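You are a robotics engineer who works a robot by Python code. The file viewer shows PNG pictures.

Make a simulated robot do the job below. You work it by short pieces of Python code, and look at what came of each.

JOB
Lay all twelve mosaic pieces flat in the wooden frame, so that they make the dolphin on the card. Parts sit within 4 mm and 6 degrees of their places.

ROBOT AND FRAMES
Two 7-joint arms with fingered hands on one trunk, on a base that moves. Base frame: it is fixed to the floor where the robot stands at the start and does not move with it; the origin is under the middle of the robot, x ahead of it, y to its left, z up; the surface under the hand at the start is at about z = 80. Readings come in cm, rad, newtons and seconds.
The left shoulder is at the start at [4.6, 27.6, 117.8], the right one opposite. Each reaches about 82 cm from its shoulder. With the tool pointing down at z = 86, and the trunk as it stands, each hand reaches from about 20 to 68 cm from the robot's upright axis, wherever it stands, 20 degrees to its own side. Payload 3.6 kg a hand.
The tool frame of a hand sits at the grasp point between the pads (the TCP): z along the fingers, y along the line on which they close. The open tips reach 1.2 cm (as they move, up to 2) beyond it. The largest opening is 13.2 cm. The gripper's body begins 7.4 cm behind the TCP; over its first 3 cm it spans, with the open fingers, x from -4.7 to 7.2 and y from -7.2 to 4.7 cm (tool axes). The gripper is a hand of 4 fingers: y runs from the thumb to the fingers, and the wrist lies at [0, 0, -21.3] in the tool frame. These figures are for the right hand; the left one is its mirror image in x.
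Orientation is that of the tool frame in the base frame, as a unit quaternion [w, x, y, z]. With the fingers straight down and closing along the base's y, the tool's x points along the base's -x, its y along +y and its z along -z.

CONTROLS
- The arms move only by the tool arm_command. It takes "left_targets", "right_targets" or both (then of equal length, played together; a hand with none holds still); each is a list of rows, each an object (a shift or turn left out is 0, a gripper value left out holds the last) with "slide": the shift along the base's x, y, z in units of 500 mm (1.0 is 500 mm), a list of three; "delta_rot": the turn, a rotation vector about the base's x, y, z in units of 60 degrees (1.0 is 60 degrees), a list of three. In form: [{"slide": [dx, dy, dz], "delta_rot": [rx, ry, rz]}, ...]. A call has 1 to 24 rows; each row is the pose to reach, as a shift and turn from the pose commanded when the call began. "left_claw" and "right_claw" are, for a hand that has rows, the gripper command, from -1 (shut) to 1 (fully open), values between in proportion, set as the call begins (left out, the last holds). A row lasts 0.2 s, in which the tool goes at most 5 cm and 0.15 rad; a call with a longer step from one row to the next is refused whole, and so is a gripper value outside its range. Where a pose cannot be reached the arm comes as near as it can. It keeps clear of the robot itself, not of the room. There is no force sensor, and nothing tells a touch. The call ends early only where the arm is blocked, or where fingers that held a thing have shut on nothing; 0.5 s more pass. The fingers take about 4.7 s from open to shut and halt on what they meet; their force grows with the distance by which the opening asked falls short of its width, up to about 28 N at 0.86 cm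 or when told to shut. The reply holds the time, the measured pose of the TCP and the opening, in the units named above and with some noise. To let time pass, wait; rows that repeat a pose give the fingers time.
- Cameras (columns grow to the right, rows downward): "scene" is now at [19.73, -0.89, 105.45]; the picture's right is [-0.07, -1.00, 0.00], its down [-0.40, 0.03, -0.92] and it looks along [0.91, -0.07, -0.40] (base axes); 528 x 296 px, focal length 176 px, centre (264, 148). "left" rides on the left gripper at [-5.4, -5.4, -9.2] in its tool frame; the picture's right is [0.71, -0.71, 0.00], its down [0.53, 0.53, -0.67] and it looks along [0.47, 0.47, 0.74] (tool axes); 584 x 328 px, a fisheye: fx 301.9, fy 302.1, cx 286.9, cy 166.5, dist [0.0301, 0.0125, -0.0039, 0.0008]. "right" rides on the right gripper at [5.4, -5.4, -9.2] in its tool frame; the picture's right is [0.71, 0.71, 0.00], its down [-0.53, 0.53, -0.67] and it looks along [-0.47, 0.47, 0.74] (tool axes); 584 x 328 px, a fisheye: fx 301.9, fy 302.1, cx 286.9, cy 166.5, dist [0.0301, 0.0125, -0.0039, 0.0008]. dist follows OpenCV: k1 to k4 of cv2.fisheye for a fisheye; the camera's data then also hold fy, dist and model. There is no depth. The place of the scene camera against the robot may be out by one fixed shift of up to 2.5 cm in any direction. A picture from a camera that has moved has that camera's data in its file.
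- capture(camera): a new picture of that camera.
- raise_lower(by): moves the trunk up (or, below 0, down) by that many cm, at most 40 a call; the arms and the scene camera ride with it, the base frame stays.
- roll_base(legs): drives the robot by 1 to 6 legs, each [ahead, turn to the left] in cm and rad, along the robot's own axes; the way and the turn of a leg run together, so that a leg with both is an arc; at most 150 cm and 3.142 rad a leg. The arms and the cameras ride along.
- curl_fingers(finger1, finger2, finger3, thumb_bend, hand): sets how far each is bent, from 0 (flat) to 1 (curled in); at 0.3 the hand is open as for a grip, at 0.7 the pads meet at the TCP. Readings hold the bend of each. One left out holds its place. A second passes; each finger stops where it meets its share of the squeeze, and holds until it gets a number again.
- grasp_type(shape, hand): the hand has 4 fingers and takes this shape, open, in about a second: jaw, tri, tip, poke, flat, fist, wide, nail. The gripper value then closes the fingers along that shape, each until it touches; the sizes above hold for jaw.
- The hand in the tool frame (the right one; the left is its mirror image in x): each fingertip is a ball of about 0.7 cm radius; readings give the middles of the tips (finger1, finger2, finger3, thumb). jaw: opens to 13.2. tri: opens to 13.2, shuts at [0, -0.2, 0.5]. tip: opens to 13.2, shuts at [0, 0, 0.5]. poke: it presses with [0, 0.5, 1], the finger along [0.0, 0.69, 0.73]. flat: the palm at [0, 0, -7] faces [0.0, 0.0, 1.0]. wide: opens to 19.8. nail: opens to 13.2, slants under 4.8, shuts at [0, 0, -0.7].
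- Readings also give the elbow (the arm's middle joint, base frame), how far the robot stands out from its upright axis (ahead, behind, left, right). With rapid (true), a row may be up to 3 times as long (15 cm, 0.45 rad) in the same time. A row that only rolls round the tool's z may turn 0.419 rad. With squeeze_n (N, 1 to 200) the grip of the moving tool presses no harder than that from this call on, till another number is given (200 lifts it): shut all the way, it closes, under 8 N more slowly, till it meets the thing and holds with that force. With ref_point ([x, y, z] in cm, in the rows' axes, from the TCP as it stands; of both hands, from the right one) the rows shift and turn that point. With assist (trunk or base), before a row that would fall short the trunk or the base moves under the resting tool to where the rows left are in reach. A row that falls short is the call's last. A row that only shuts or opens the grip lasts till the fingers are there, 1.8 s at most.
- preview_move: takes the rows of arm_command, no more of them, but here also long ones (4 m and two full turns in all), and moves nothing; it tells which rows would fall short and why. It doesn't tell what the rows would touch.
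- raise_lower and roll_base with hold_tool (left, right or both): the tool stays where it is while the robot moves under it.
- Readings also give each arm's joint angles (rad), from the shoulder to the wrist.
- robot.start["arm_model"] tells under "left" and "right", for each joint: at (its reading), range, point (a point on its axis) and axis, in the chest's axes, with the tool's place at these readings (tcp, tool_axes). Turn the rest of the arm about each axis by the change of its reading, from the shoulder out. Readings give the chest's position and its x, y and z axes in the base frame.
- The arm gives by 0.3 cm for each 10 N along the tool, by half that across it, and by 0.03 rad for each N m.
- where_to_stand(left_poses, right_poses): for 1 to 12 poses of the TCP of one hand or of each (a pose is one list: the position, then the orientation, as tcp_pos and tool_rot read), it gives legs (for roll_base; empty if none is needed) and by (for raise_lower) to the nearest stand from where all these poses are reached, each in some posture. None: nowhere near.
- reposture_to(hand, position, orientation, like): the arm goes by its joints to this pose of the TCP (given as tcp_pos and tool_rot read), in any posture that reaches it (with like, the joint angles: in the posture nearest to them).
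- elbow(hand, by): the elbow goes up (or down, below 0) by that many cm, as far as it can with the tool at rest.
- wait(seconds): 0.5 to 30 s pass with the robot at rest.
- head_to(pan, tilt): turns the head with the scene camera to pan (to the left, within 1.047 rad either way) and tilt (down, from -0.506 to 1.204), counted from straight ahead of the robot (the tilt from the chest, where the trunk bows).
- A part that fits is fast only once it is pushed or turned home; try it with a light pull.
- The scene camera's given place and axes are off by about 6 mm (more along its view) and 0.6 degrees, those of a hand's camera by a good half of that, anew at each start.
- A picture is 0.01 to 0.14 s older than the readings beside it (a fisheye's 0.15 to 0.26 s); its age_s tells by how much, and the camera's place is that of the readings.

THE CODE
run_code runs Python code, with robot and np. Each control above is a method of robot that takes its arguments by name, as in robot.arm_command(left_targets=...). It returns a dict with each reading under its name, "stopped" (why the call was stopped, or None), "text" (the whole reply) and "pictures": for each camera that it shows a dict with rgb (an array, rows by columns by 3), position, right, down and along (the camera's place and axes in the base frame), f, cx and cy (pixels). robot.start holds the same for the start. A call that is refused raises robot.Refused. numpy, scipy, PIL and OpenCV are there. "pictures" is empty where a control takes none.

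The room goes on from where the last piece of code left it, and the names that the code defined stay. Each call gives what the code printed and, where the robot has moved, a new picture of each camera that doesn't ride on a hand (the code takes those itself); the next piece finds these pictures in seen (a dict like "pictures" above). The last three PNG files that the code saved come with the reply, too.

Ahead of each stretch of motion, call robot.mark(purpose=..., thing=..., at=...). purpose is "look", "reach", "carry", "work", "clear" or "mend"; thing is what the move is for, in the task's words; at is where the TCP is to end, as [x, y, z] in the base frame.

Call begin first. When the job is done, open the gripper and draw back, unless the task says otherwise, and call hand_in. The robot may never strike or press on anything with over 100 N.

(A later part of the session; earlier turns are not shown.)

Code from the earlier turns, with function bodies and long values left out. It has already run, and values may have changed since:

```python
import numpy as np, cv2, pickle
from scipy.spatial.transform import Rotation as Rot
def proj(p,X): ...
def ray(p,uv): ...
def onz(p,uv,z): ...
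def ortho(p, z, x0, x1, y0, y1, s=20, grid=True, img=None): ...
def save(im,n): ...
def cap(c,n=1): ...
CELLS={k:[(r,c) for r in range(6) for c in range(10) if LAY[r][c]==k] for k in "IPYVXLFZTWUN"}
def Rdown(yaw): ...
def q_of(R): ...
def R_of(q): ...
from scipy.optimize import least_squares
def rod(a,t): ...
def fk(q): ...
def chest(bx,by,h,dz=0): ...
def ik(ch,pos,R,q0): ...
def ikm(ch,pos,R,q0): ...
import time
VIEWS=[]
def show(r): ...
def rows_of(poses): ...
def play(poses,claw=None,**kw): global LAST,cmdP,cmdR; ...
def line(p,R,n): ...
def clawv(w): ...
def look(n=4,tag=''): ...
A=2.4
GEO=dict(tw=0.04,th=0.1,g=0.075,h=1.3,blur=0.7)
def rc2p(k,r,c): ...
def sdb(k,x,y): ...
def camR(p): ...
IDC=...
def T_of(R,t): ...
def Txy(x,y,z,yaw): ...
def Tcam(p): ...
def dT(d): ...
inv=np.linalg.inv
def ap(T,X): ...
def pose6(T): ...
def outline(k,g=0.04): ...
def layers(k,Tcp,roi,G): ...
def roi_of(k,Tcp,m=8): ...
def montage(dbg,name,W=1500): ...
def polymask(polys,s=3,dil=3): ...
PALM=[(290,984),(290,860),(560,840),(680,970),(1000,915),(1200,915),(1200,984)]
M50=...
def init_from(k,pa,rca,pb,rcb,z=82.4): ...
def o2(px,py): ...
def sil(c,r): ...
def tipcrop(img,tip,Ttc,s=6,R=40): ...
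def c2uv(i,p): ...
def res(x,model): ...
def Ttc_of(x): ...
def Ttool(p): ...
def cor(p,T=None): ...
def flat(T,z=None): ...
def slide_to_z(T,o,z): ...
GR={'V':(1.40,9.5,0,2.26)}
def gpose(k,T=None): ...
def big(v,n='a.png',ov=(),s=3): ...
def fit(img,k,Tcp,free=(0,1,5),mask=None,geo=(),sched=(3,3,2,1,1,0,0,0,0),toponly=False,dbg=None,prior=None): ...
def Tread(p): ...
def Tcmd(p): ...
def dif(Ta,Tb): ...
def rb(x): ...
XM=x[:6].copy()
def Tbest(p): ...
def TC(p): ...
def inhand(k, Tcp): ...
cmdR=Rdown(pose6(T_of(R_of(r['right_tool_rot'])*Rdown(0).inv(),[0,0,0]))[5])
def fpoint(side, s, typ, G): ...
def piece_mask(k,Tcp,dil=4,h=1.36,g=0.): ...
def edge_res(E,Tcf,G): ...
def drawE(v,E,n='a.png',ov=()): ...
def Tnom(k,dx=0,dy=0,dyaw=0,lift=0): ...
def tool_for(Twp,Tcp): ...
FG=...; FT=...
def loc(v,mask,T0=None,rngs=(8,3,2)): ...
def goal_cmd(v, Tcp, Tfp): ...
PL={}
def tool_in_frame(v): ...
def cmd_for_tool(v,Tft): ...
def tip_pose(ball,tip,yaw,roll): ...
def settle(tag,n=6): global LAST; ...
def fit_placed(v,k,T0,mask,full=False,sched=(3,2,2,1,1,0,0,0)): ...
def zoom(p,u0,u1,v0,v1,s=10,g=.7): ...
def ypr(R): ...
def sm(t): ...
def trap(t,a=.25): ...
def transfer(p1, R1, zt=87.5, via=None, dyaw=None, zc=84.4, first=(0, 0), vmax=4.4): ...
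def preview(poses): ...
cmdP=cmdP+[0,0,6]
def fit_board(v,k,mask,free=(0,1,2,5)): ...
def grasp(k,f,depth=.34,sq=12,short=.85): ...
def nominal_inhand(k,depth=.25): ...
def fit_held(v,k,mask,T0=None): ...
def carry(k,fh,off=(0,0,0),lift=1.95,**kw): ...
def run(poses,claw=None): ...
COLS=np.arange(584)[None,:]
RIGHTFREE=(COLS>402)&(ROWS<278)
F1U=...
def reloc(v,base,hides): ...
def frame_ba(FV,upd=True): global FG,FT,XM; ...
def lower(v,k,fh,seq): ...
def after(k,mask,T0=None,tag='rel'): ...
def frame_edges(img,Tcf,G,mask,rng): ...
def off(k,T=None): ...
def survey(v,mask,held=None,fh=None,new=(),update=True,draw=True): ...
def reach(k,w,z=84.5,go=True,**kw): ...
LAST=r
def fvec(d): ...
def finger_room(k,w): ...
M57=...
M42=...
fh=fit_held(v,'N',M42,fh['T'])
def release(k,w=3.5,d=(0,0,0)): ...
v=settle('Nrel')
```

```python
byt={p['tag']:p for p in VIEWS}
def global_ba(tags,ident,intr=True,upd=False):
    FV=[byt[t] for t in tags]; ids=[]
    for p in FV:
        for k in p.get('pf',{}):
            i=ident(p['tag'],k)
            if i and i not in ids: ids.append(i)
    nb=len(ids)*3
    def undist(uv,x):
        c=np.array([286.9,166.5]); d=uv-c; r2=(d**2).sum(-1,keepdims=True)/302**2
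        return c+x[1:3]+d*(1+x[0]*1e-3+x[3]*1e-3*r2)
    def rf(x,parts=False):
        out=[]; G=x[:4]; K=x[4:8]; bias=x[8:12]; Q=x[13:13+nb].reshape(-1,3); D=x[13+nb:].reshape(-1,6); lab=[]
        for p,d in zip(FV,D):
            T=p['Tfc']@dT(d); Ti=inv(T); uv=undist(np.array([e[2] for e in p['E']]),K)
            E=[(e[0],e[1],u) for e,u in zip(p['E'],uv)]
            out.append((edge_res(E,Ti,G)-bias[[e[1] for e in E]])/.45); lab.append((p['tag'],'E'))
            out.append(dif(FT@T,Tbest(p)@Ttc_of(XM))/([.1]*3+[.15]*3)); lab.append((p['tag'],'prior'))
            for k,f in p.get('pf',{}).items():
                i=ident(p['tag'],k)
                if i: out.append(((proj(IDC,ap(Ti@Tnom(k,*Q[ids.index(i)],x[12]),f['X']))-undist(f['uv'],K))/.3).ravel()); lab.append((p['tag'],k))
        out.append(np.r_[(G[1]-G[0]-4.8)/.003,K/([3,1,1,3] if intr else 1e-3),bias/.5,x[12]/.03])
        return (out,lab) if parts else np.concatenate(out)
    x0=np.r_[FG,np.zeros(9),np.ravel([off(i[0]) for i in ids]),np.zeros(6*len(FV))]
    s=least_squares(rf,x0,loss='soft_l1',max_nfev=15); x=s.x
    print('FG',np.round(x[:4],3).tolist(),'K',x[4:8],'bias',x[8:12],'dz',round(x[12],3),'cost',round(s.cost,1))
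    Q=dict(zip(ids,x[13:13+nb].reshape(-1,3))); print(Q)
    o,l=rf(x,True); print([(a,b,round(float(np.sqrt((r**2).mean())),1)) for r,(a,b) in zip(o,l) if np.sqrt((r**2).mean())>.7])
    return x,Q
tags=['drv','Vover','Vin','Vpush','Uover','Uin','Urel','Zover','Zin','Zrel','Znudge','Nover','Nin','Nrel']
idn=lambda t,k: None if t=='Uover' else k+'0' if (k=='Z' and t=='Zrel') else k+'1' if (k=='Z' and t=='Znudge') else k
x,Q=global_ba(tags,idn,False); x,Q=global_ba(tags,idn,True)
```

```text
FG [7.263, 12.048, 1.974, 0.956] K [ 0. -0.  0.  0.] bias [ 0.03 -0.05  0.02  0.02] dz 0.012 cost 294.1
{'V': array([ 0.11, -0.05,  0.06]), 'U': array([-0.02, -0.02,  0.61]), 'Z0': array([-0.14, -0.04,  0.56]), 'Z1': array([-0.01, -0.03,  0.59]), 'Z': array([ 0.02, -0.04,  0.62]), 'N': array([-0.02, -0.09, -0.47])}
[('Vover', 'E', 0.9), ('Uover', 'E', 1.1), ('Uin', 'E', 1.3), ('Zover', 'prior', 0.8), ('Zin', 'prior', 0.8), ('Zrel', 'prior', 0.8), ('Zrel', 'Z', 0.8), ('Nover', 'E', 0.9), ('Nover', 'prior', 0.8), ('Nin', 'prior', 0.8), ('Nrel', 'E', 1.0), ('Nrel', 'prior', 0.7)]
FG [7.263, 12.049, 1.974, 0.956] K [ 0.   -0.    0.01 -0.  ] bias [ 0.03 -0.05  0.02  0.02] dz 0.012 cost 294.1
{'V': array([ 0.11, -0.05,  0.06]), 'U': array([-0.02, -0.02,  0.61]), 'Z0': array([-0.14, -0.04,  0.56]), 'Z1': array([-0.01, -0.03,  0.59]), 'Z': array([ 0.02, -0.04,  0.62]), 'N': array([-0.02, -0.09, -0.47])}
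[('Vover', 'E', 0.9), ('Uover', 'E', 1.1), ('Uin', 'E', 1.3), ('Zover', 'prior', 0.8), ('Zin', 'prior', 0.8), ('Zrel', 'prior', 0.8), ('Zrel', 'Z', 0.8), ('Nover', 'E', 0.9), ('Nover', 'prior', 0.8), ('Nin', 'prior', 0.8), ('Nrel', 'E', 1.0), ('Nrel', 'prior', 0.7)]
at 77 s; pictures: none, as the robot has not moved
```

```python
PL.update(V=Tnom('V',.1,-.07,0),U=Tnom('U',-.02,-.03,.55),Z=Tnom('Z',.02,-.05,.55),N=Tnom('N',-.02,-.1,-.5))
FG=np.array([7.26,12.055,1.975,0.975]); GEO['h']=1.375
GG=.05
def border(k):
    O=outline(k,GG); return np.vstack([np.linspace(a,b,int(np.linalg.norm(b-a)/.15),endpoint=False) for a,b in zip(O,np.roll(O,-1,0))])
BD={k:border(k) for k in CELLS}
def sdp(k,q):
    c=np.array([rc2p(k,r+.5,c_+.5)[:2] for r,c_ in CELLS[k]]); return (abs(q[:,None,:2]-c).max(-1)-A/2).min(1)+GG
def gaps(k,q,others=None):
    X=ap(Tnom(k,*q),BD[k]); out={'rim':float(np.minimum(7.255-abs(X[:,0]),12.055-abs(X[:,1])).min())}
    for j,T in (PL if others is None else others).items():
        if j!=k: out[j]=float(sdp(j,ap(inv(T),X)).min())
    return out
from scipy.optimize import minimize
def best(k,others=None,cap=.2,want=(0,0,0)):
    f=lambda q: -min(cap,min(gaps(k,q*[1,1,10],others).values()))+.05*np.linalg.norm(q-np.array(want)/[1,1,10])
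    s=min((minimize(f,np.array(x0),method='Nelder-Mead',options=dict(initial_simplex=np.array(x0)+np.vstack([np.zeros(3),np.eye(3)*.05]),xatol=1e-3,fatol=1e-4)) for x0 in [(0,0,0),(.05,.05,0),(-.05,-.05,0)]),key=lambda s:s.fun)
    q=s.x*[1,1,10]; print(k,'best',q,{a:round(b,2) for a,b in gaps(k,q,others).items() if b<.5}); return q
for k in 'LFYW': best(k)
for k in PL: print(k,{a:round(b,2) for a,b in gaps(k,off(k)).items() if b<.5})
```

```text
L best [ 0.03 -0.03  0.46] {'V': 0.12, 'U': 0.19, 'Z': 0.12}
F best [ 0.02 -0.08  0.44] {'Z': 0.06, 'N': 0.06}
Y best [-0.1   0.03 -0.  ] {'rim': 0.2, 'V': 0.2}
W best [-0.    0.   -0.02] {'rim': 0.1, 'N': 0.1}
V {'rim': 0.0, 'U': 0.2}
U {'rim': 0.04, 'V': 0.2, 'Z': 0.02, 'N': 0.04}
Z {'U': 0.02, 'N': 0.15}
N {'rim': 0.04, 'U': 0.04, 'Z': 0.15}
at 77 s; pictures: none, as the robot has not moved
```

```python
def survey(v,mask,held=None,fh=None,new=(),update=True,draw=True):
    m=mask&F1U; m2=(mask|RIGHTFREE)&(abs(COLS-287)<268); ov=[]
    if held: hm=piece_mask(held,fh['T'],3); m=m&~hm; m2=m2&~hm; ov.append((ap(fh['T'],outline(held)),(255,0,0)))
    T0=inv(FT)@Tbest(v)@Ttc_of(XM)
    for k in new: PL.setdefault(k,Tnom(k))
    for k,T in PL.items(): m2=m2&~piece_mask(k,inv(T0)@T,4,h=1.4)
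    loc(v,m2,rngs=(6,3,2)); pf={}; v['m']=m
    for k in PL:
        Tcp=inv(v['Tfc'])@PL[k]; n=(m&piece_mask(k,Tcp,0,h=.01)).sum()
        if n<900: continue
        f=fit(v['rgb'],k,Tcp,free=(0,1,5),mask=m,sched=(4,3,2,2,1,1) if k in new else (2,1,1),toponly=True)
        if f: f=fit(v['rgb'],k,f['T'],free=range(6) if n>6000 else (0,1,2,5) if n>2500 else (0,1,5),mask=m,sched=(1,0,0,0),toponly=True)
        if f and len(f['X'])>=3: pf[k]=f
    ks=list(pf); rob=lambda r:np.sign(r)*1.5*np.sqrt(np.log1p((r/1.5)**2)); hub=lambda r:np.sign(r)*np.sqrt(8*(np.sqrt(1+r*r/4)-1))
    def rf(x,parts=False):
        Ti=inv(T0@dT(x[:6])); out=[rob(edge_res(v['E'],Ti,FG)/.45)*.6,x[:3]/.1,x[3:6]/.002]
        for k,q in zip(ks,x[6:].reshape(-1,3)):
            out.append(rob(((proj(IDC,ap(Ti@Tnom(k,*q),pf[k]['X']))-pf[k]['uv'])/.4).ravel()))
            out.append(hub((q-off(k))/[.025,.025,.3]*(0 if k in new else 1)))
        return out if parts else np.concatenate(out)
    D=inv(T0)@v['Tfc']; x0=np.r_[D[:3,3],Rot.from_matrix(D[:3,:3]).as_rotvec(),np.ravel([off(k,slide_to_z(v['Tfc']@pf[k]['T'],v['Tfc'][:3,3],Tnom(k)[2,3])) for k in ks])]
    s=least_squares(rf,x0); v['Tfc']=T0@dT(s.x[:6]); v['pf']=pf; pr=rf(s.x,True)
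    print('joint d',s.x[:3],np.degrees(s.x[3:6]),'edge rms %.2f'%(np.sqrt(np.mean(pr[0]**2))*.75))
    for i,(k,q) in enumerate(zip(ks,s.x[6:].reshape(-1,3))):
        f=pf[k]; d6=dif(v['Tfc']@f['T'],Tnom(k)); f['q']=q
        print(' ',k,'was',off(k),'now',q,'| alone',d6,'rms',f['rms'],'n',f['n'],'res %.2f'%(np.sqrt(np.mean(pr[3+2*i]**2))*.4))
        if update:
            w=1 if k in new else f['n']/(f['n']+10000); PL[k]=Tnom(k,*(off(k)*(1-w)+q*w))
        ov.append((ap(f['T'],outline(k)),(0,255,0)))
    if held: print('HELD off',dif(v['Tfc']@fh['T'],Tnom(held)))
    v['ov']=ov
    if draw: drawE(v,v['E'],ov=ov)
PL={k:Tnom(k,*off(k)) for k in PL}
survey(v,M57,update=False)
def tip_path(v,k,tip,seq,yaw,purpose='work'):
    poses=[cmd_for_tool(v,tip_pose(s[:3],tip,yaw,s[3] if len(s)>3 else 0)) for s in seq]
    robot.mark(purpose=purpose,thing=k+'-shaped mosaic piece',at=list(poses[-1][0])); return play(poses)
tip=(0,3.5,.5); print(ap(tool_in_frame(v),tip))
tip_path(v,'N',tip,[(-1.7,-3.0,1.25),(-2.9,-3.55,1.25),(-3.8,-3.55,1.0),(-3.9,-3.5,.2),(-4.1,-3.2,.15),(-4.23,-3.03,.15)],-90)
v=settle('Nnudge'); survey(v,M57,new=['N']); print(ap(tool_in_frame(v),tip)); best('F')
```

```text
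loc d [-0.01  0.03 -0.06] [-0.05 -0.01 -0.04] 00:8/-0.2 01:9/0.1 02:5/-0.1 20:7/-0.0
joint d [ 0.05 -0.02 -0.11] [-0.03  0.02  0.02] edge rms 0.18
  V was [ 0.1  -0.07  0.  ] now [ 0.09 -0.05  0.13] | alone [ 0.09 -0.05 -0.    0.06 -0.03  0.26] rms 6.38 n 2164 res 0.04
  U was [-0.02 -0.03  0.55] now [-0.02 -0.03  0.56] | alone [-0.04  0.    0.03  0.06 -0.03  0.53] rms 4.18 n 3961 res 0.06
  Z was [ 0.02 -0.05  0.55] now [ 0.02 -0.06  0.51] | alone [ 0.04 -0.08 -0.02  0.06 -0.03  0.54] rms 5.09 n 5174 res 0.06
  N was [-0.02 -0.1  -0.5 ] now [-0.02 -0.11 -0.56] | alone [-0.01 -0.12 -0.01 -0.3   0.23 -0.74] rms 5.61 n 13237 res 0.11
[-1.51 -2.01  1.02]
t 78.5 stop None tcp [56.03, 27.16, 82.64] cmd [56.07 27.07 82.56] rpy [  -0.16   -0.04 -117.17] w 5.56 
  tips [[9.57, 0.03, -0.87], [-0.06, 3.51, 0.49], [-9.62, 0.01, -0.94], [-0.02, -3.59, 0.58]] q [0.648, 0.517, -0.845, 1.511, 0.82, -1.573, 1.855]
loc d [-0.04  0.02 -0.13] [ 0.12 -0.22 -0.15] 00:4/-0.2 01:3/0.2 02:5/0.0 20:16/0.1 22:36/0.1 23:37/-0.1
joint d [-0.   -0.07 -0.08] [ 0.04 -0.04 -0.01] edge rms 0.31
  V was [ 0.1  -0.07  0.  ] now [ 0.09 -0.06 -0.08] | alone [ 0.18 -0.12 -0.06  0.11 -0.22  0.32] rms 7.47 n 898 res 0.10
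  U was [-0.02 -0.03  0.55] now [-0.02 -0.04  1.06] | alone [-0.03 -0.04  0.    0.11 -0.22  1.25] rms 6.12 n 4482 res 0.10
  Z was [ 0.02 -0.05  0.55] now [ 0.01 -0.05  0.22] | alone [ 0.04 -0.08 -0.03  0.11 -0.22  0.24] rms 5.12 n 3616 res 0.11
  N was [-0.02 -0.1  -0.5 ] now [-0.05 -0.06  0.03] | alone [-0.06 -0.05  0.01 -0.21 -0.05 -0.05] rms 4.65 n 8933 res 0.11
[-4.3  -3.    0.06]
F best [-0.02 -0.05  0.45] {'Z': 0.1, 'N': 0.1}
at 79 s; pictures: scene, a.png
```

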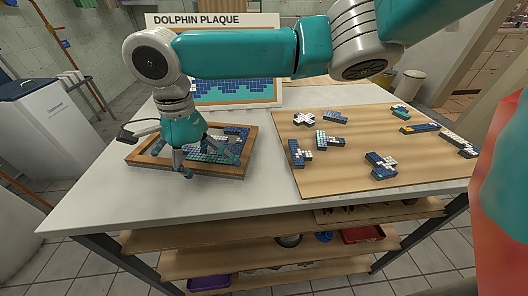

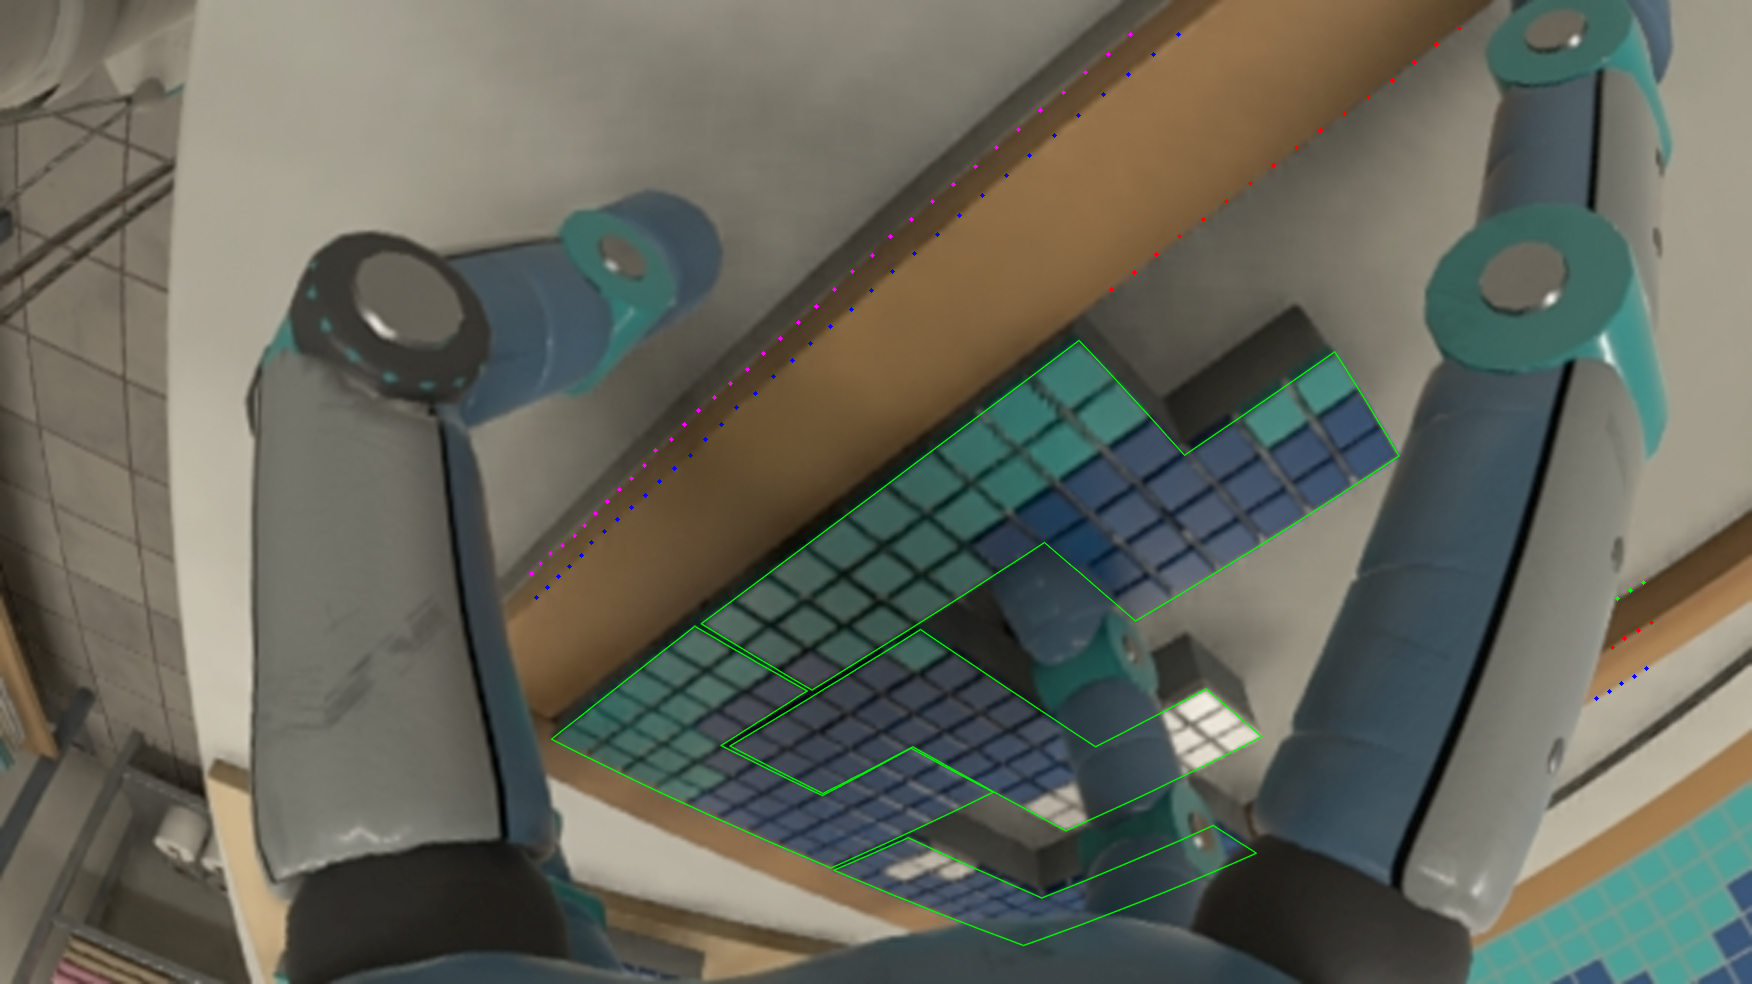

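```python
tip_path(v,'N',tip,[(-4.34,-2.91,.06),(-4.34,-2.9,.06),(-4.1,-3.2,.3)],-90)
PL['N']=Tnom('N',-.08,.03,0); PL['U']=Tnom('U',-.02,-.03,.55)
finger_room('Y',5.7)
GR['Y']=(1.0,4.82,-90,4.68); finger_room('Y',5.7)
GR['Y']=(1.0,4.82,90,4.68)
reach('Y',5.7,go=False,zt=86.5); print(LAST['text'].split('\n')[17])
```

```text
t 80.0 stop None tcp [55.91, 26.85, 82.78] cmd [56.14 26.79 82.78] rpy [   0.35   -0.08 -116.66] w 5.56 
  tips [[9.57, 0.03, -0.87], [-0.06, 3.51, 0.49], [-9.62, 0.01, -0.94], [-0.02, -3.59, 0.58]] q [0.646, 0.527, -0.846, 1.531, 0.817, -1.58, 1.854]
Y {'f2': (0.98, 'T'), 'th': (4.25, 'F'), 'f3': (4.25, 'F'), 'f1': (2.8, 'X')}
Y {'f2': (4.25, 'F'), 'th': (0.86, 'T'), 'f3': (2.8, 'X'), 'f1': (4.25, 'F')}
[52.22  2.91 82.  ] 165.71945317518947
15 rows; preview: every row is in reach
right fingertips at the last pose, as now bent (base frame): [[61.5, 0.6, 83.3], [51.3, -0.5, 81.9], [42.8, 5.3, 83.2], [53.0, 6.3, 81.7]]
right joints allow a turn about the tool's z of: [1.745, -5.061]
at 80 s; pictures: scene
```

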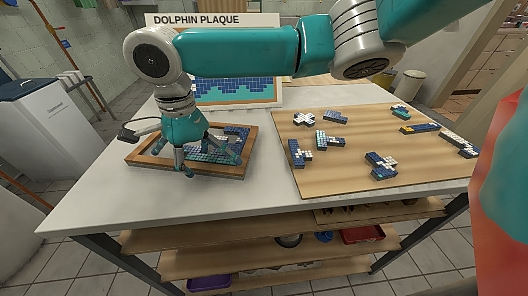

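```python
GR['Y']=(1.0,4.83,-90,4.68)
v=reach('Y',5.7,zt=86.5)
f=fit_board(v,'Y',M57)
big(v,ov=[(ap(f['T'],outline('Y')),(255,0,0))])
```

```text
[52.24  2.91 82.  ] -14.280546824810529
19 rows; preview: every row is in reach
right fingertips at the last pose, as now bent (base frame): [[42.9, 5.2, 83.3], [53.0, 6.3, 81.9], [61.5, 0.5, 83.2], [51.3, -0.5, 81.7]]
t 83.9 stop None tcp [52.08, 2.92, 84.64] cmd [52.24  2.91 84.5 ] rpy [  0.2    0.26 -14.02] w 5.56 
  tips [[9.65, 0.03, -1.05], [-0.06, 3.51, 0.49], [-9.62, 0.01, -0.94], [-0.02, -3.59, 0.58]] q [0.372, 1.33, -1.002, 2.117, 1.023, -1.159, 0.124]
elbow [46.41, -22.75, 118.96]
Y moved [ 0.11  0.15 -0.04  0.    0.   -0.54] inhand [ 0.11  0.19 -2.57 -0.17  0.08 -0.66] rms 6.57 n 15122
at 84 s; pictures: scene, a.png
```

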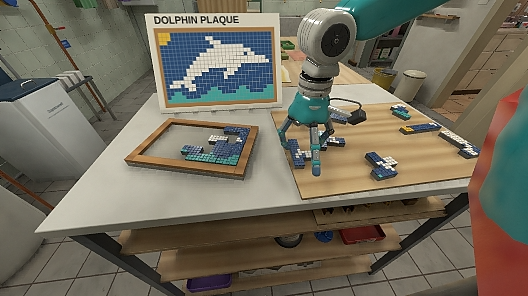

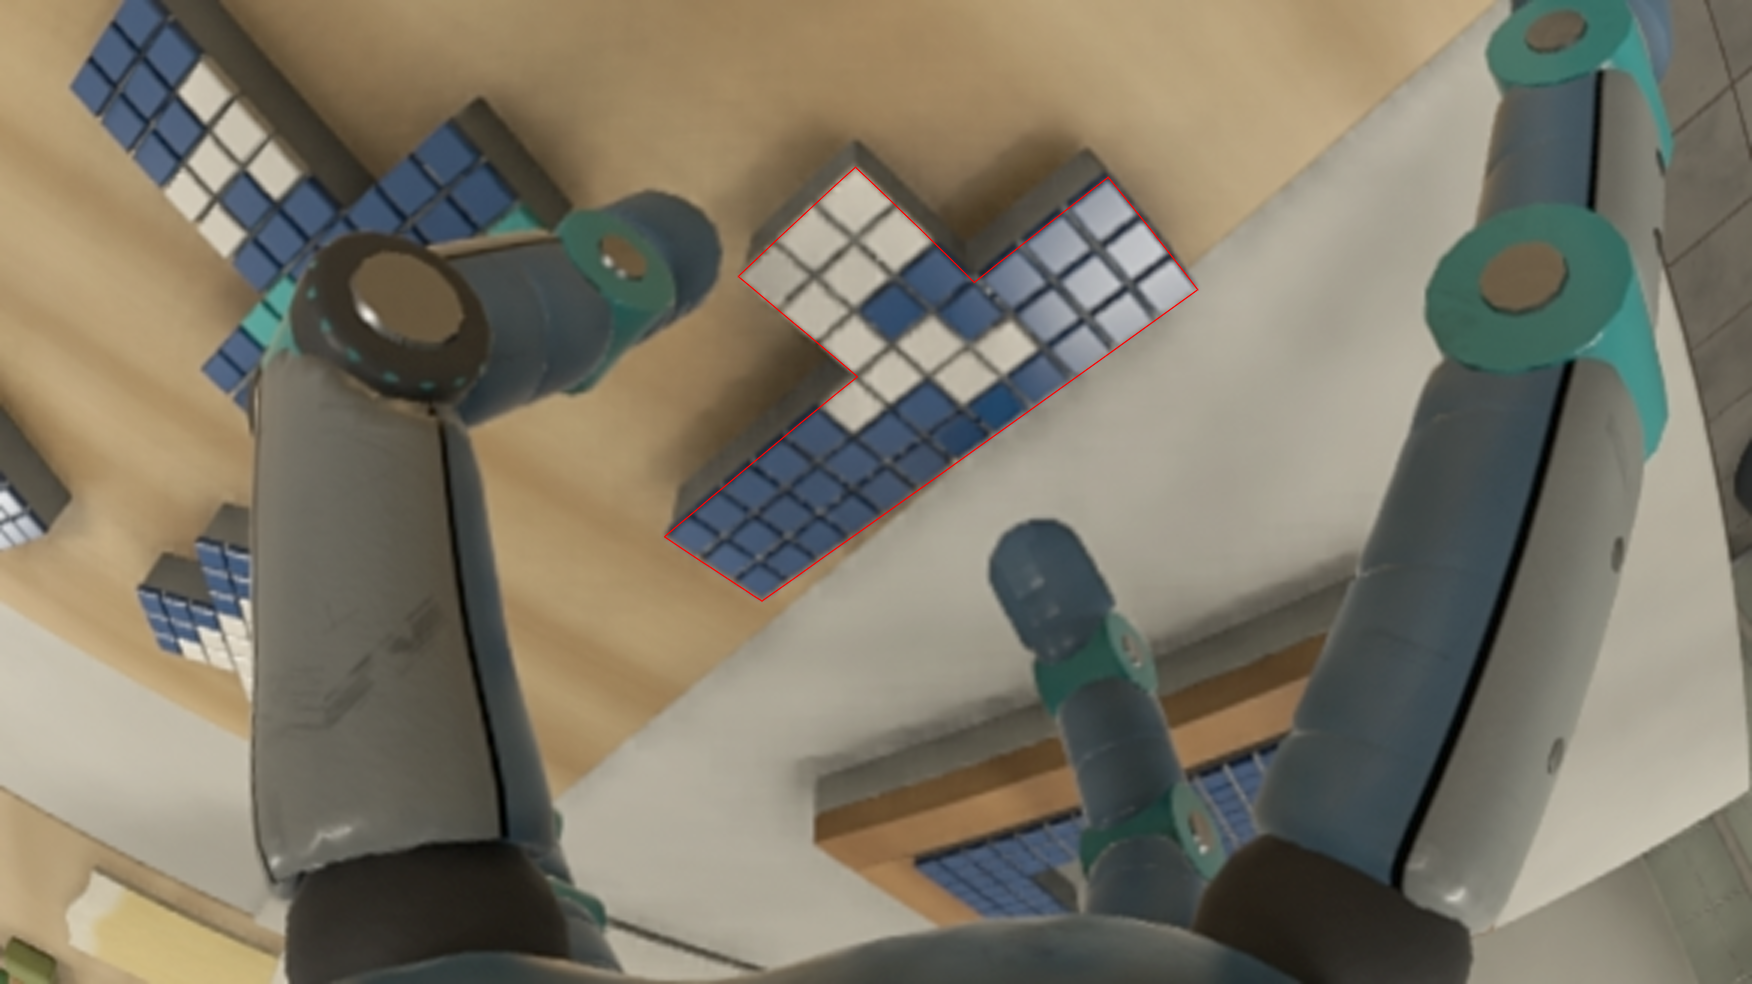

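```python
def grasp(k,f,depth=.36,sq=12,short=.85):
    h=inhand(k,f['T']); yaw=ypr(cmdR)[0]
    p=cmdP+Rot.from_euler('z',yaw,degrees=True).apply([h[0],h[1]-.1,0])+[0,0,h[2]+depth]
    robot.mark(purpose='reach',thing=k+'-shaped mosaic piece',at=list(p))
    play(line(p,Rdown(yaw+h[5]),3))
    return play([(cmdP.copy(),cmdR)],claw=clawv(GR[k][3]-short),squeeze_n=sq)
def ok_hold(k,fh):
    h=inhand(k,fh['T']); return abs(h[0])<.3 and abs(h[1])<.35 and -.55<h[2]<0 and abs(h[3:]).max()<3 and fh['rms']<8.5 and abs(LAST['right_width']-GR[k][3]+.4)<.35
r=grasp('Y',f)
v=look(6,'Ygrip'); fh=fit_held(v,'Y',M42&M50); big(v,'b.png',ov=[(ap(fh['T'],outline('Y')),(255,0,0))])
if ok_hold('Y',fh):
    carry('Y',fh,off=(-.05,.1,0),zt=86.5)
    v=settle('Yover'); fh=fit_held(v,'Y',M42,fh['T']); survey(v,M42,'Y',fh)
```

```text
t 85.5 stop None tcp [52.3, 2.99, 82.35] cmd [52.37  2.96 82.29] rpy [  0.21   0.14 -14.7 ] w 5.56 
  tips [[9.64, 0.0, -0.97], [-0.06, 3.51, 0.49], [-9.62, 0.01, -0.94], [-0.02, -3.59, 0.58]] q [0.358, 1.279, -1.023, 2.053, 0.984, -1.136, 0.119]
t 86.8 stop None tcp [52.32, 3.0, 82.35] cmd [52.37  2.96 82.29] rpy [  0.21   0.14 -14.7 ] w 4.31 
  tips [[8.82, 0.05, -0.3], [-0.04, 2.79, 0.49], [-8.84, -0.03, -0.32], [0.0, -2.7, 0.48]] q [0.358, 1.279, -1.023, 2.053, 0.984, -1.136, 0.119]
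Y held [-0.02  0.17 -0.24 -0.34  0.42 -0.14] 7.39 12933
18 rows; preview: every row is in reach
right fingertips at the last pose, as now bent (base frame): [[72.5, 32.5, 85.0], [71.0, 23.4, 84.2], [64.6, 16.8, 84.9], [66.1, 25.9, 84.1]]
t 90.7 stop None tcp [68.51, 24.58, 84.6] cmd [68.61 24.65 84.59] rpy [   0.4     0.43 -116.81] w 4.3 
  tips [[7.81, 0.03, 0.34], [-0.04, 2.79, 0.49], [-7.59, 0.01, 0.48], [0.0, -2.7, 0.48]] q [0.831, 0.569, -0.815, 1.103, 0.972, -1.452, 1.52]
Y held [-0.03  0.18 -0.23 -0.61  0.65 -0.01] 5.08 13021
loc d [-0.07 -0.02 -0.11] [ 0.   -0.02 -0.11] 00:10/-0.1 01:10/0.2 02:18/-0.0
joint d [-0.07 -0.    0.01] [ 0.07  0.07 -0.13] edge rms 0.19
  V was [ 0.1  -0.07 -0.01] now [ 0.11 -0.19 -0.12] | alone [ 0.19 -0.34 -0.1   0.08  0.01  0.08] rms 7.21 n 1100 res 0.21
  U was [-0.02 -0.03  0.55] now [-0.03  0.17  0.48] | alone [-0.01  0.25  0.06  0.08  0.01  0.49] rms 16.43 n 3860 res 0.13
  Z was [ 0.02 -0.05  0.46] now [ 0.01  0.15 -0.07] | alone [-0.    0.09 -0.06  0.08  0.01 -0.15] rms 28.16 n 3009 res 0.14
  N was [-0.08  0.03  0.  ] now [-0.05 -0.13  0.57] | alone [-0.06 -0.15 -0.03 -0.35  0.15  0.61] rms 4.69 n 7967 res 0.11
HELD off [-0.13  0.04  1.94 -0.21  0.38  0.41]
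at 91 s; pictures: scene, b.png, a.png
```

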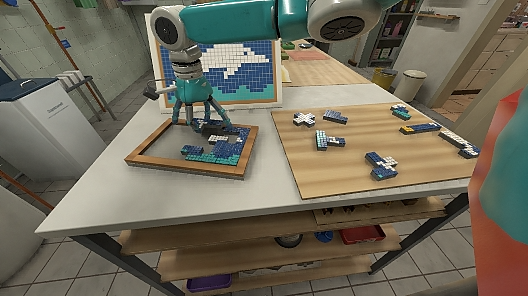

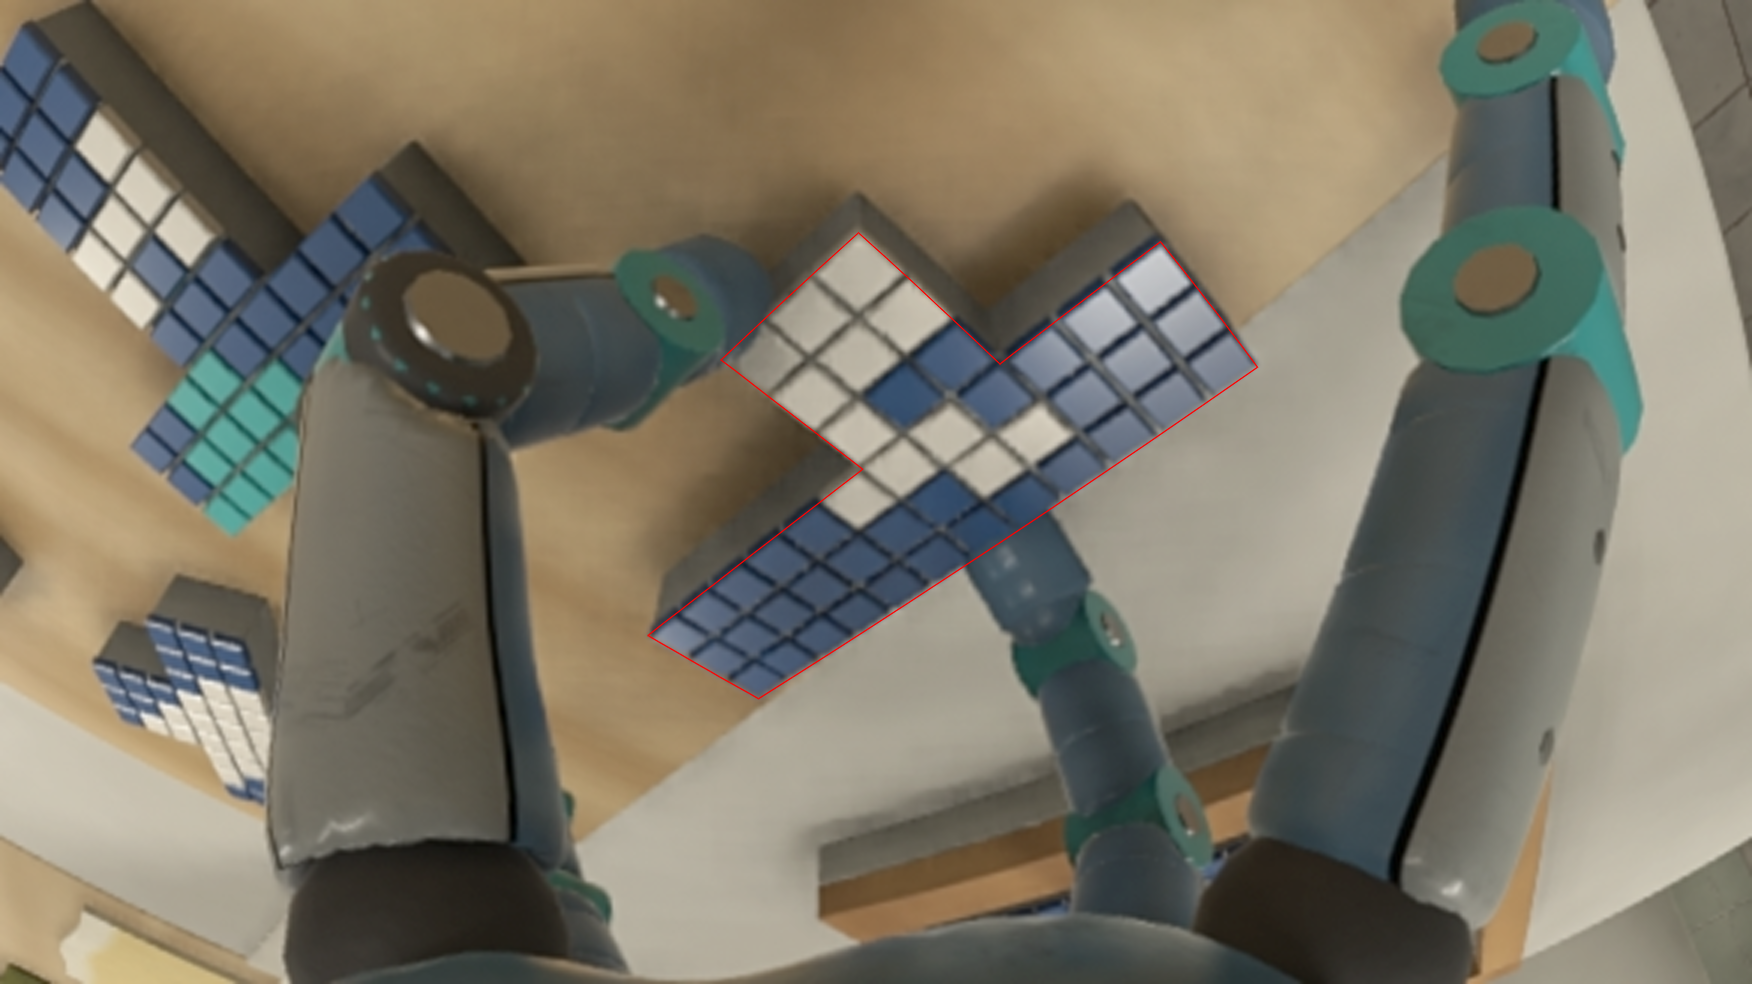

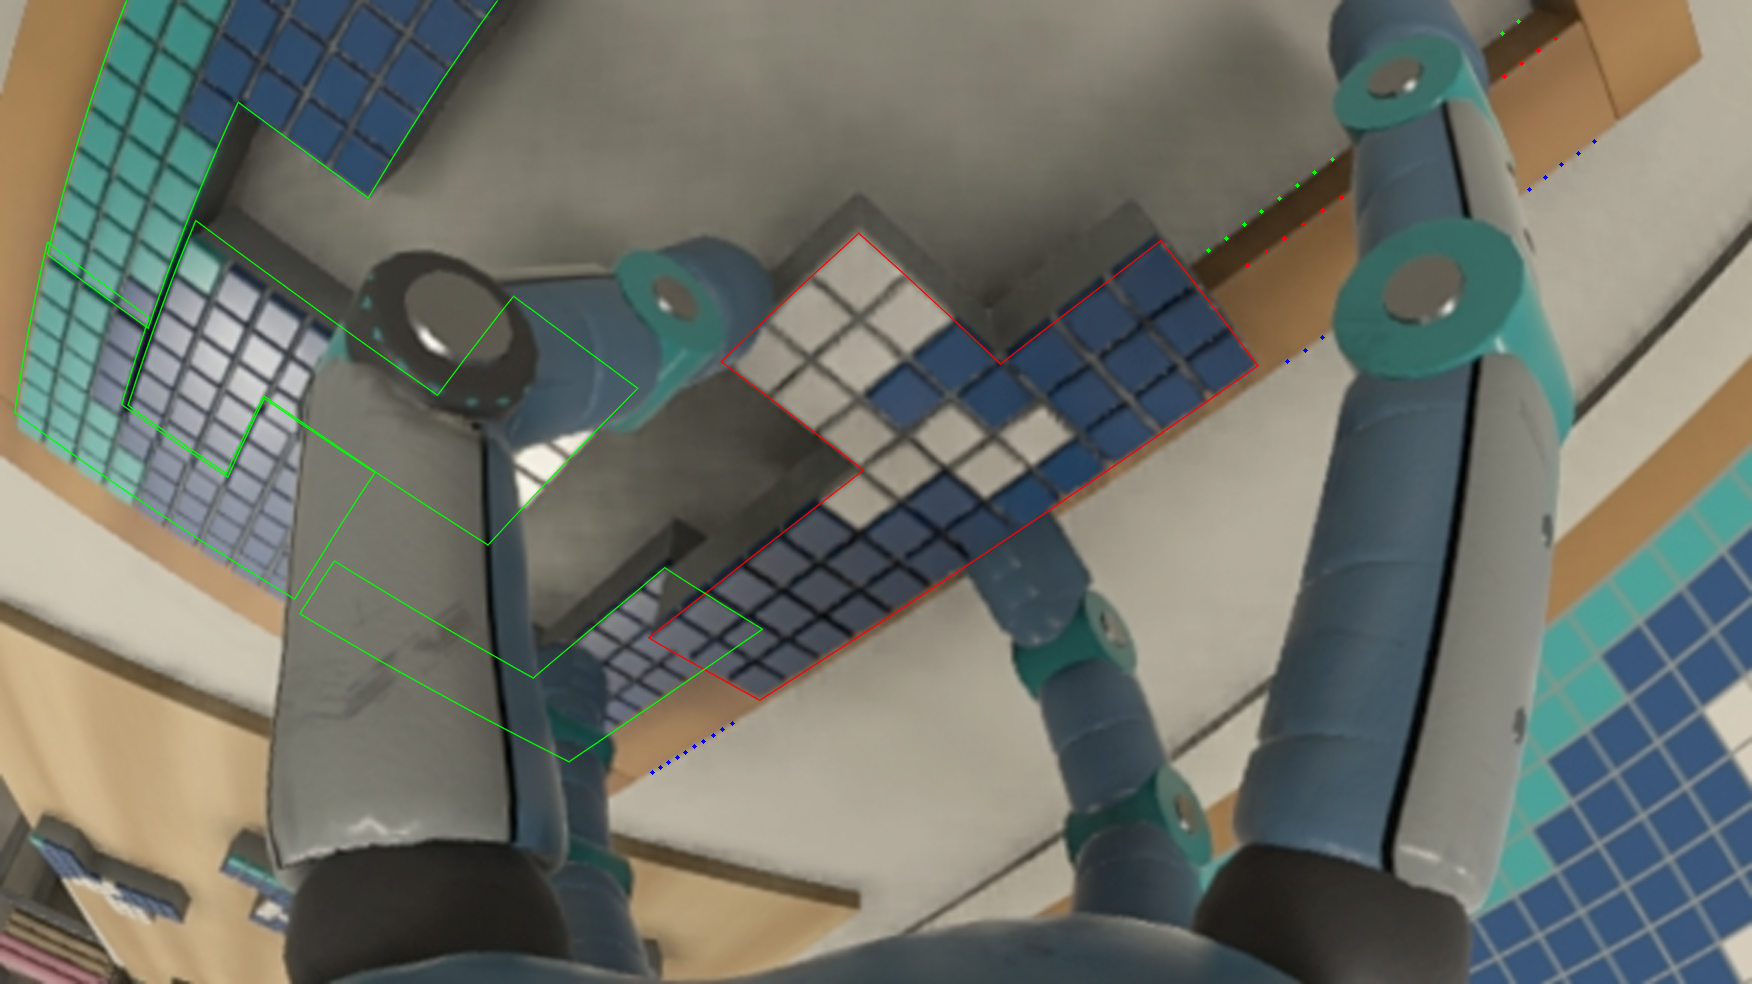

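```python
PL.update(V=Tnom('V',.1,-.07,0),U=Tnom('U',-.02,-.03,.55),Z=Tnom('Z',.02,-.05,.5),N=Tnom('N',-.08,.03,0))
F3=polymask([[(520,640),(580,635),(612,690),(615,760),(640,850),(650,984),(500,984)]])
def robust_fit(img,k,Tcp,m,n,new):
    cands=[]
    for d,sc in [((0,0),(1,0,0)),((0,0),(3,2,1,1,0))]+[((a,b),(1,0,0)) for a,b in ((.16,0),(-.16,0),(0,.16),(0,-.16))]:
        f=fit(img,k,Tcp@Txy(d[0],d[1],0,0),free=(0,1,5),mask=m,sched=sc,toponly=True)
        if f: cands.append(f)
        if f and len(cands)>=(2 if new else 1) and min(c['rms'] for c in cands)<6.2: break
    if not cands: return None
    f=min(cands,key=lambda c:c['rms'])
    return fit(img,k,f['T'],free=range(6) if n>6000 else (0,1,2,5) if n>2500 else (0,1,5),mask=m,sched=(0,0,0,0),toponly=True)
def survey(v,mask,held=None,fh=None,new=(),update=True,draw=True):
    mask=mask&F3; m=mask&F1U; m2=(mask|RIGHTFREE)&(abs(COLS-287)<268); ov=[]
    if held: hm=piece_mask(held,fh['T'],3); m=m&~hm; m2=m2&~hm; ov.append((ap(fh['T'],outline(held)),(255,0,0)))
    T0=inv(FT)@Tbest(v)@Ttc_of(XM)
    for k in new: PL.setdefault(k,Tnom(k))
    for k,T in PL.items(): m2=m2&~piece_mask(k,inv(T0)@T,4,h=1.4)
    loc(v,m2,rngs=(6,3,2)); pf={}; v['m']=m
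    for k in PL:
        Tcp=inv(v['Tfc'])@PL[k]; n=(m&piece_mask(k,Tcp,0,h=.01)).sum()
        if n<600: continue
        f=robust_fit(v['rgb'],k,Tcp,m,n,k in new)
        if f and f['rms']>11.5 and k not in new: print('  drop',k,f['rms']); continue
        if f and len(f['X'])>=3: pf[k]=f
    ks=list(pf); rob=lambda r:np.sign(r)*1.5*np.sqrt(np.log1p((r/1.5)**2)); hub=lambda r:np.sign(r)*np.sqrt(8*(np.sqrt(1+r*r/4)-1))
    def rf(x,parts=False):
        Ti=inv(T0@dT(x[:6])); out=[rob(edge_res(v['E'],Ti,FG)/.45)*.6,x[:3]/.1,x[3:6]/.002]
        for k,q in zip(ks,x[6:].reshape(-1,3)):
            out.append(rob(((proj(IDC,ap(Ti@Tnom(k,*q),pf[k]['X']))-pf[k]['uv'])/.4).ravel()))
            out.append(hub((q-off(k))/[.025,.025,.3]*(0 if k in new else 1)))
        return out if parts else np.concatenate(out)
    D=inv(T0)@v['Tfc']; x0=np.r_[D[:3,3],Rot.from_matrix(D[:3,:3]).as_rotvec(),np.ravel([off(k,slide_to_z(v['Tfc']@pf[k]['T'],v['Tfc'][:3,3],Tnom(k)[2,3])) for k in ks])]
    s=least_squares(rf,x0); v['Tfc']=T0@dT(s.x[:6]); v['pf']=pf; pr=rf(s.x,True)
    print('joint d',s.x[:3],np.degrees(s.x[3:6]),'edge rms %.2f'%(np.sqrt(np.mean(pr[0]**2))*.75))
    for i,(k,q) in enumerate(zip(ks,s.x[6:].reshape(-1,3))):
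        f=pf[k]; d6=dif(v['Tfc']@f['T'],Tnom(k)); f['q']=q
        print(' ',k,'was',off(k),'now',q,'| alone',d6,'rms',f['rms'],'n',f['n'],'res %.2f'%(np.sqrt(np.mean(pr[3+2*i]**2))*.4))
        if update:
            w=1 if k in new else f['n']/(f['n']+10000); PL[k]=Tnom(k,*(off(k)*(1-w)+q*w))
        ov.append((ap(f['T'],outline(k)),(0,255,0)))
    if held: print('HELD off',dif(v['Tfc']@fh['T'],Tnom(held)))
    v['ov']=ov
    if draw: drawE(v,v['E'],ov=ov)
t=time.time(); survey(v,M42,'Y',fh,new=['N']); print(time.time()-t); best('F')
```

```text
loc d [-0.07 -0.02 -0.11] [ 0.   -0.02 -0.11] 00:10/-0.1 01:10/0.2 02:18/-0.0
joint d [ 0.05 -0.12 -0.08] [-0.01  0.05 -0.09] edge rms 0.19
  U was [-0.02 -0.03  0.55] now [-0.02 -0.03  0.65] | alone [-0.04 -0.08 -0.04  0.03 -0.05  0.71] rms 6.23 n 3715 res 0.09
  Z was [ 0.02 -0.05  0.5 ] now [ 0.02 -0.06  0.5 ] | alone [ 0.02 -0.06  0.    0.03 -0.05  0.46] rms 9.64 n 2889 res 0.02
  N was [-0.08  0.03  0.  ] now [-0.06  0.06  0.58] | alone [-0.07  0.03 -0.04 -0.38  0.06  0.57] rms 4.73 n 7951 res 0.09
HELD off [-0.13  0.21  1.94 -0.25  0.31  0.36]
19.869484901428223
F best [-0.04  0.    0.5 ] {'Z': 0.12, 'N': 0.12}
at 91 s; pictures: a.png
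```

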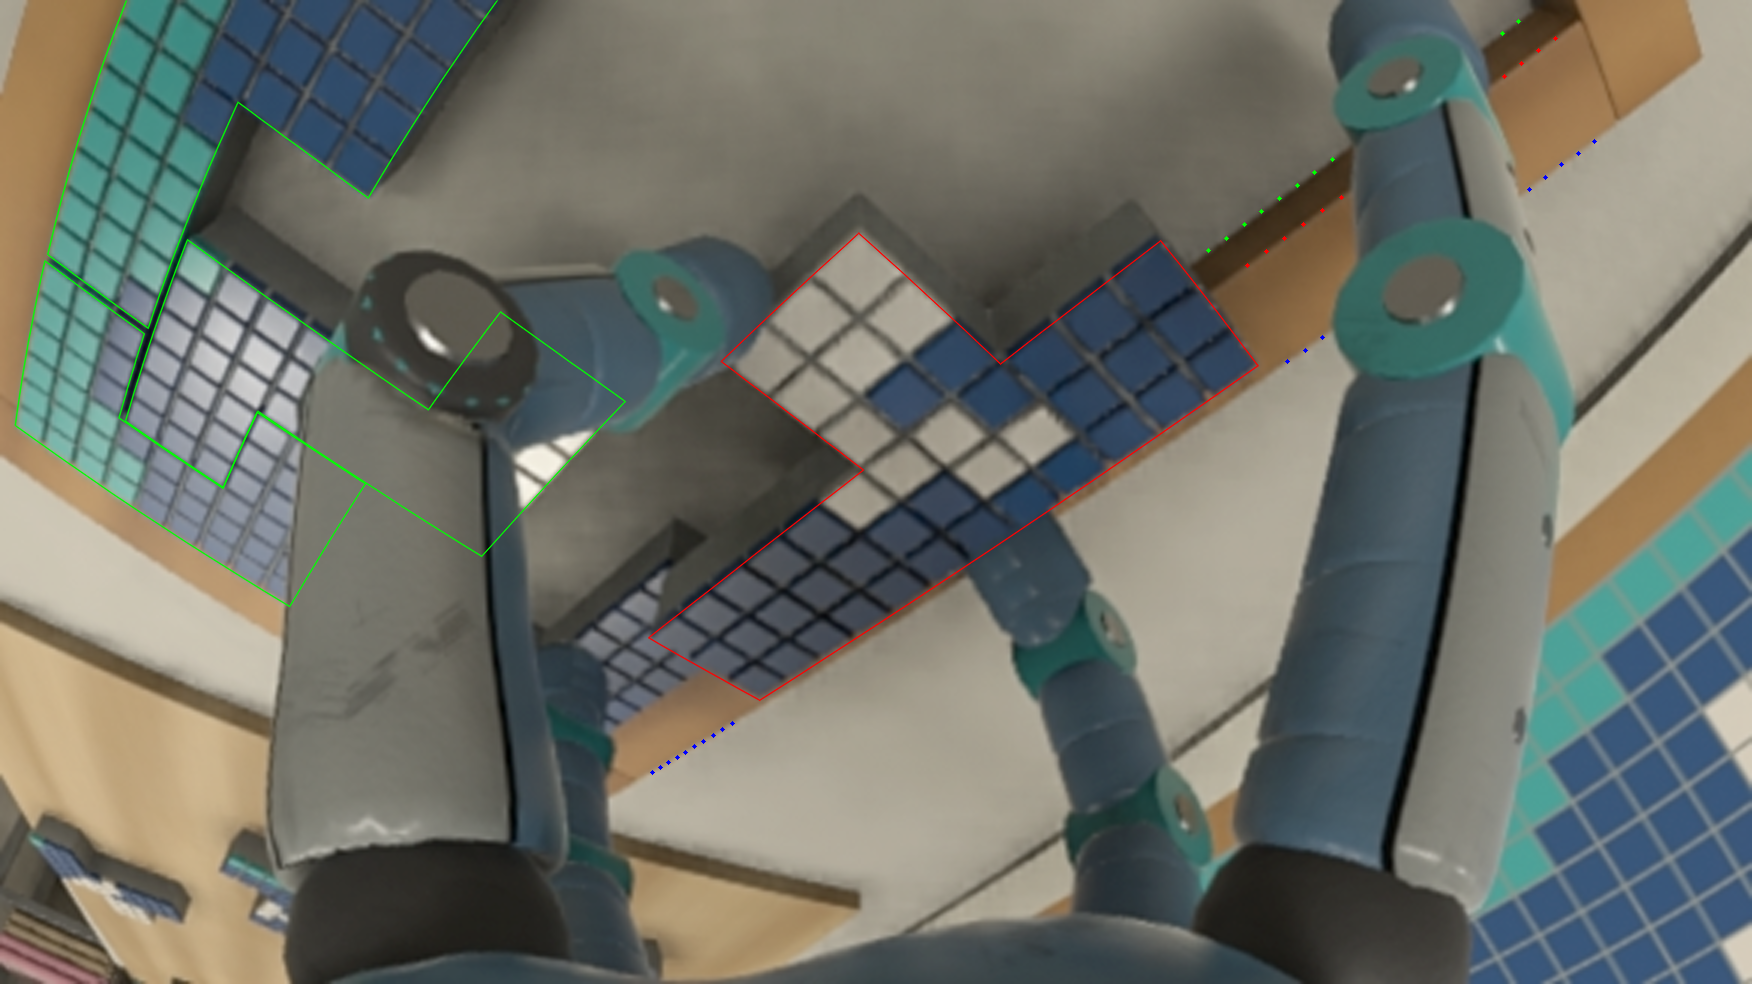

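```python
lower(v,'Y',fh,[(-.07,.1,.1,1.6),(-.06,.06,.1,.92),(.05,.03,.1,.83)])
v=settle('Yin'); fh=fit_held(v,'Y',M42,fh['T']); survey(v,M42,'Y',fh); vin=v
d=dif(v['Tfc']@fh['T'],Tnom('Y'))
if abs(d[0]-.03)<.07 and abs(d[1]-.03)<.08 and d[2]<.95 and abs(d[3:]).max()<1:
    release('Y',5.6); v=settle('Yrel'); survey(v,M57,new=['Y']); best('L')
```

```text
t 92.1 stop None tcp [68.69, 24.51, 83.47] cmd [68.69 24.41 83.48] rpy [   0.65    0.41 -117.07] w 4.3 
  tips [[7.81, 0.03, 0.34], [-0.04, 2.79, 0.49], [-7.59, 0.01, 0.48], [0.0, -2.7, 0.48]] q [0.822, 0.559, -0.819, 1.082, 0.958, -1.428, 1.518]
Y held [-0.03  0.15 -0.24 -0.65  0.13 -0.03] 4.93 13118
loc d [-0.07 -0.   -0.15] [-0.01 -0.02 -0.07] 00:11/-0.2 01:8/0.2 02:48/-0.0
joint d [ 0.04 -0.1  -0.14] [-0.09 -0.02 -0.02] edge rms 0.16
  V was [ 0.1  -0.07  0.  ] now [ 0.12 -0.05 -0.04] | alone [ 0.17 -0.11 -0.05 -0.04 -0.08  0.24] rms 3.49 n 684 res 0.10
  U was [-0.02 -0.03  0.58] now [-0.03 -0.03  0.75] | alone [-0.04 -0.09 -0.04 -0.04 -0.08  0.89] rms 6.91 n 4026 res 0.12
  Z was [ 0.02 -0.05  0.5 ] now [ 0.01 -0.07  0.52] | alone [ 0.01 -0.07 -0.   -0.04 -0.08  0.51] rms 8.83 n 3428 res 0.03
  N was [-0.06  0.06  0.58] now [-0.07  0.04  0.69] | alone [-0.08  0.02 -0.03 -0.39 -0.04  0.71] rms 4.76 n 9161 res 0.10
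HELD off [ 0.01  0.06  0.88 -0.26 -0.63 -0.11]
t 94.1 stop None tcp [68.69, 24.49, 83.44] cmd [68.69 24.41 83.48] rpy [   0.71    0.5  -117.07] w 5.49 
  tips [[8.95, 0.03, -0.35], [-0.01, 3.42, 0.45], [-9.31, -0.03, -0.75], [-0.05, -3.48, 0.59]] q [0.822, 0.559, -0.82, 1.082, 0.956, -1.426, 1.518]
loc d [-0.08 -0.01 -0.16] [-0.02 -0.   -0.2 ] 00:8/-0.1 01:10/0.1 02:46/-0.0
joint d [ 0.02 -0.09 -0.15] [-0.09  0.01 -0.15] edge rms 0.16
  V was [ 0.1  -0.07 -0.  ] now [ 0.12 -0.06 -0.01] | alone [ 0.17 -0.12 -0.05 -0.02 -0.08  0.28] rms 3.7 n 1280 res 0.09
  U was [-0.02 -0.03  0.63] now [-0.03 -0.03  0.77] | alone [-0.06 -0.13 -0.07 -0.02 -0.08  0.92] rms 7.42 n 3385 res 0.17
  Z was [ 0.02 -0.06  0.5 ] now [ 0.01 -0.07  0.52] | alone [ 0.02 -0.05  0.02 -0.02 -0.08  0.58] rms 8.77 n 3717 res 0.06
  N was [-0.06  0.05  0.63] now [-0.08  0.04  0.69] | alone [-0.09  0.01 -0.03 -0.32 -0.07  0.7 ] rms 4.86 n 9125 res 0.08
  Y was [0. 0. 0.] now [-0.09  0.   -0.17] | alone [-0.08 -0.   -0.01 -0.14  0.13 -0.23] rms 4.92 n 12575 res 0.05
L best [-0.04 -0.01  0.51] {'V': 0.13, 'U': 0.12, 'Z': 0.05, 'Y': 0.05}
at 95 s; pictures: scene, a.png
```

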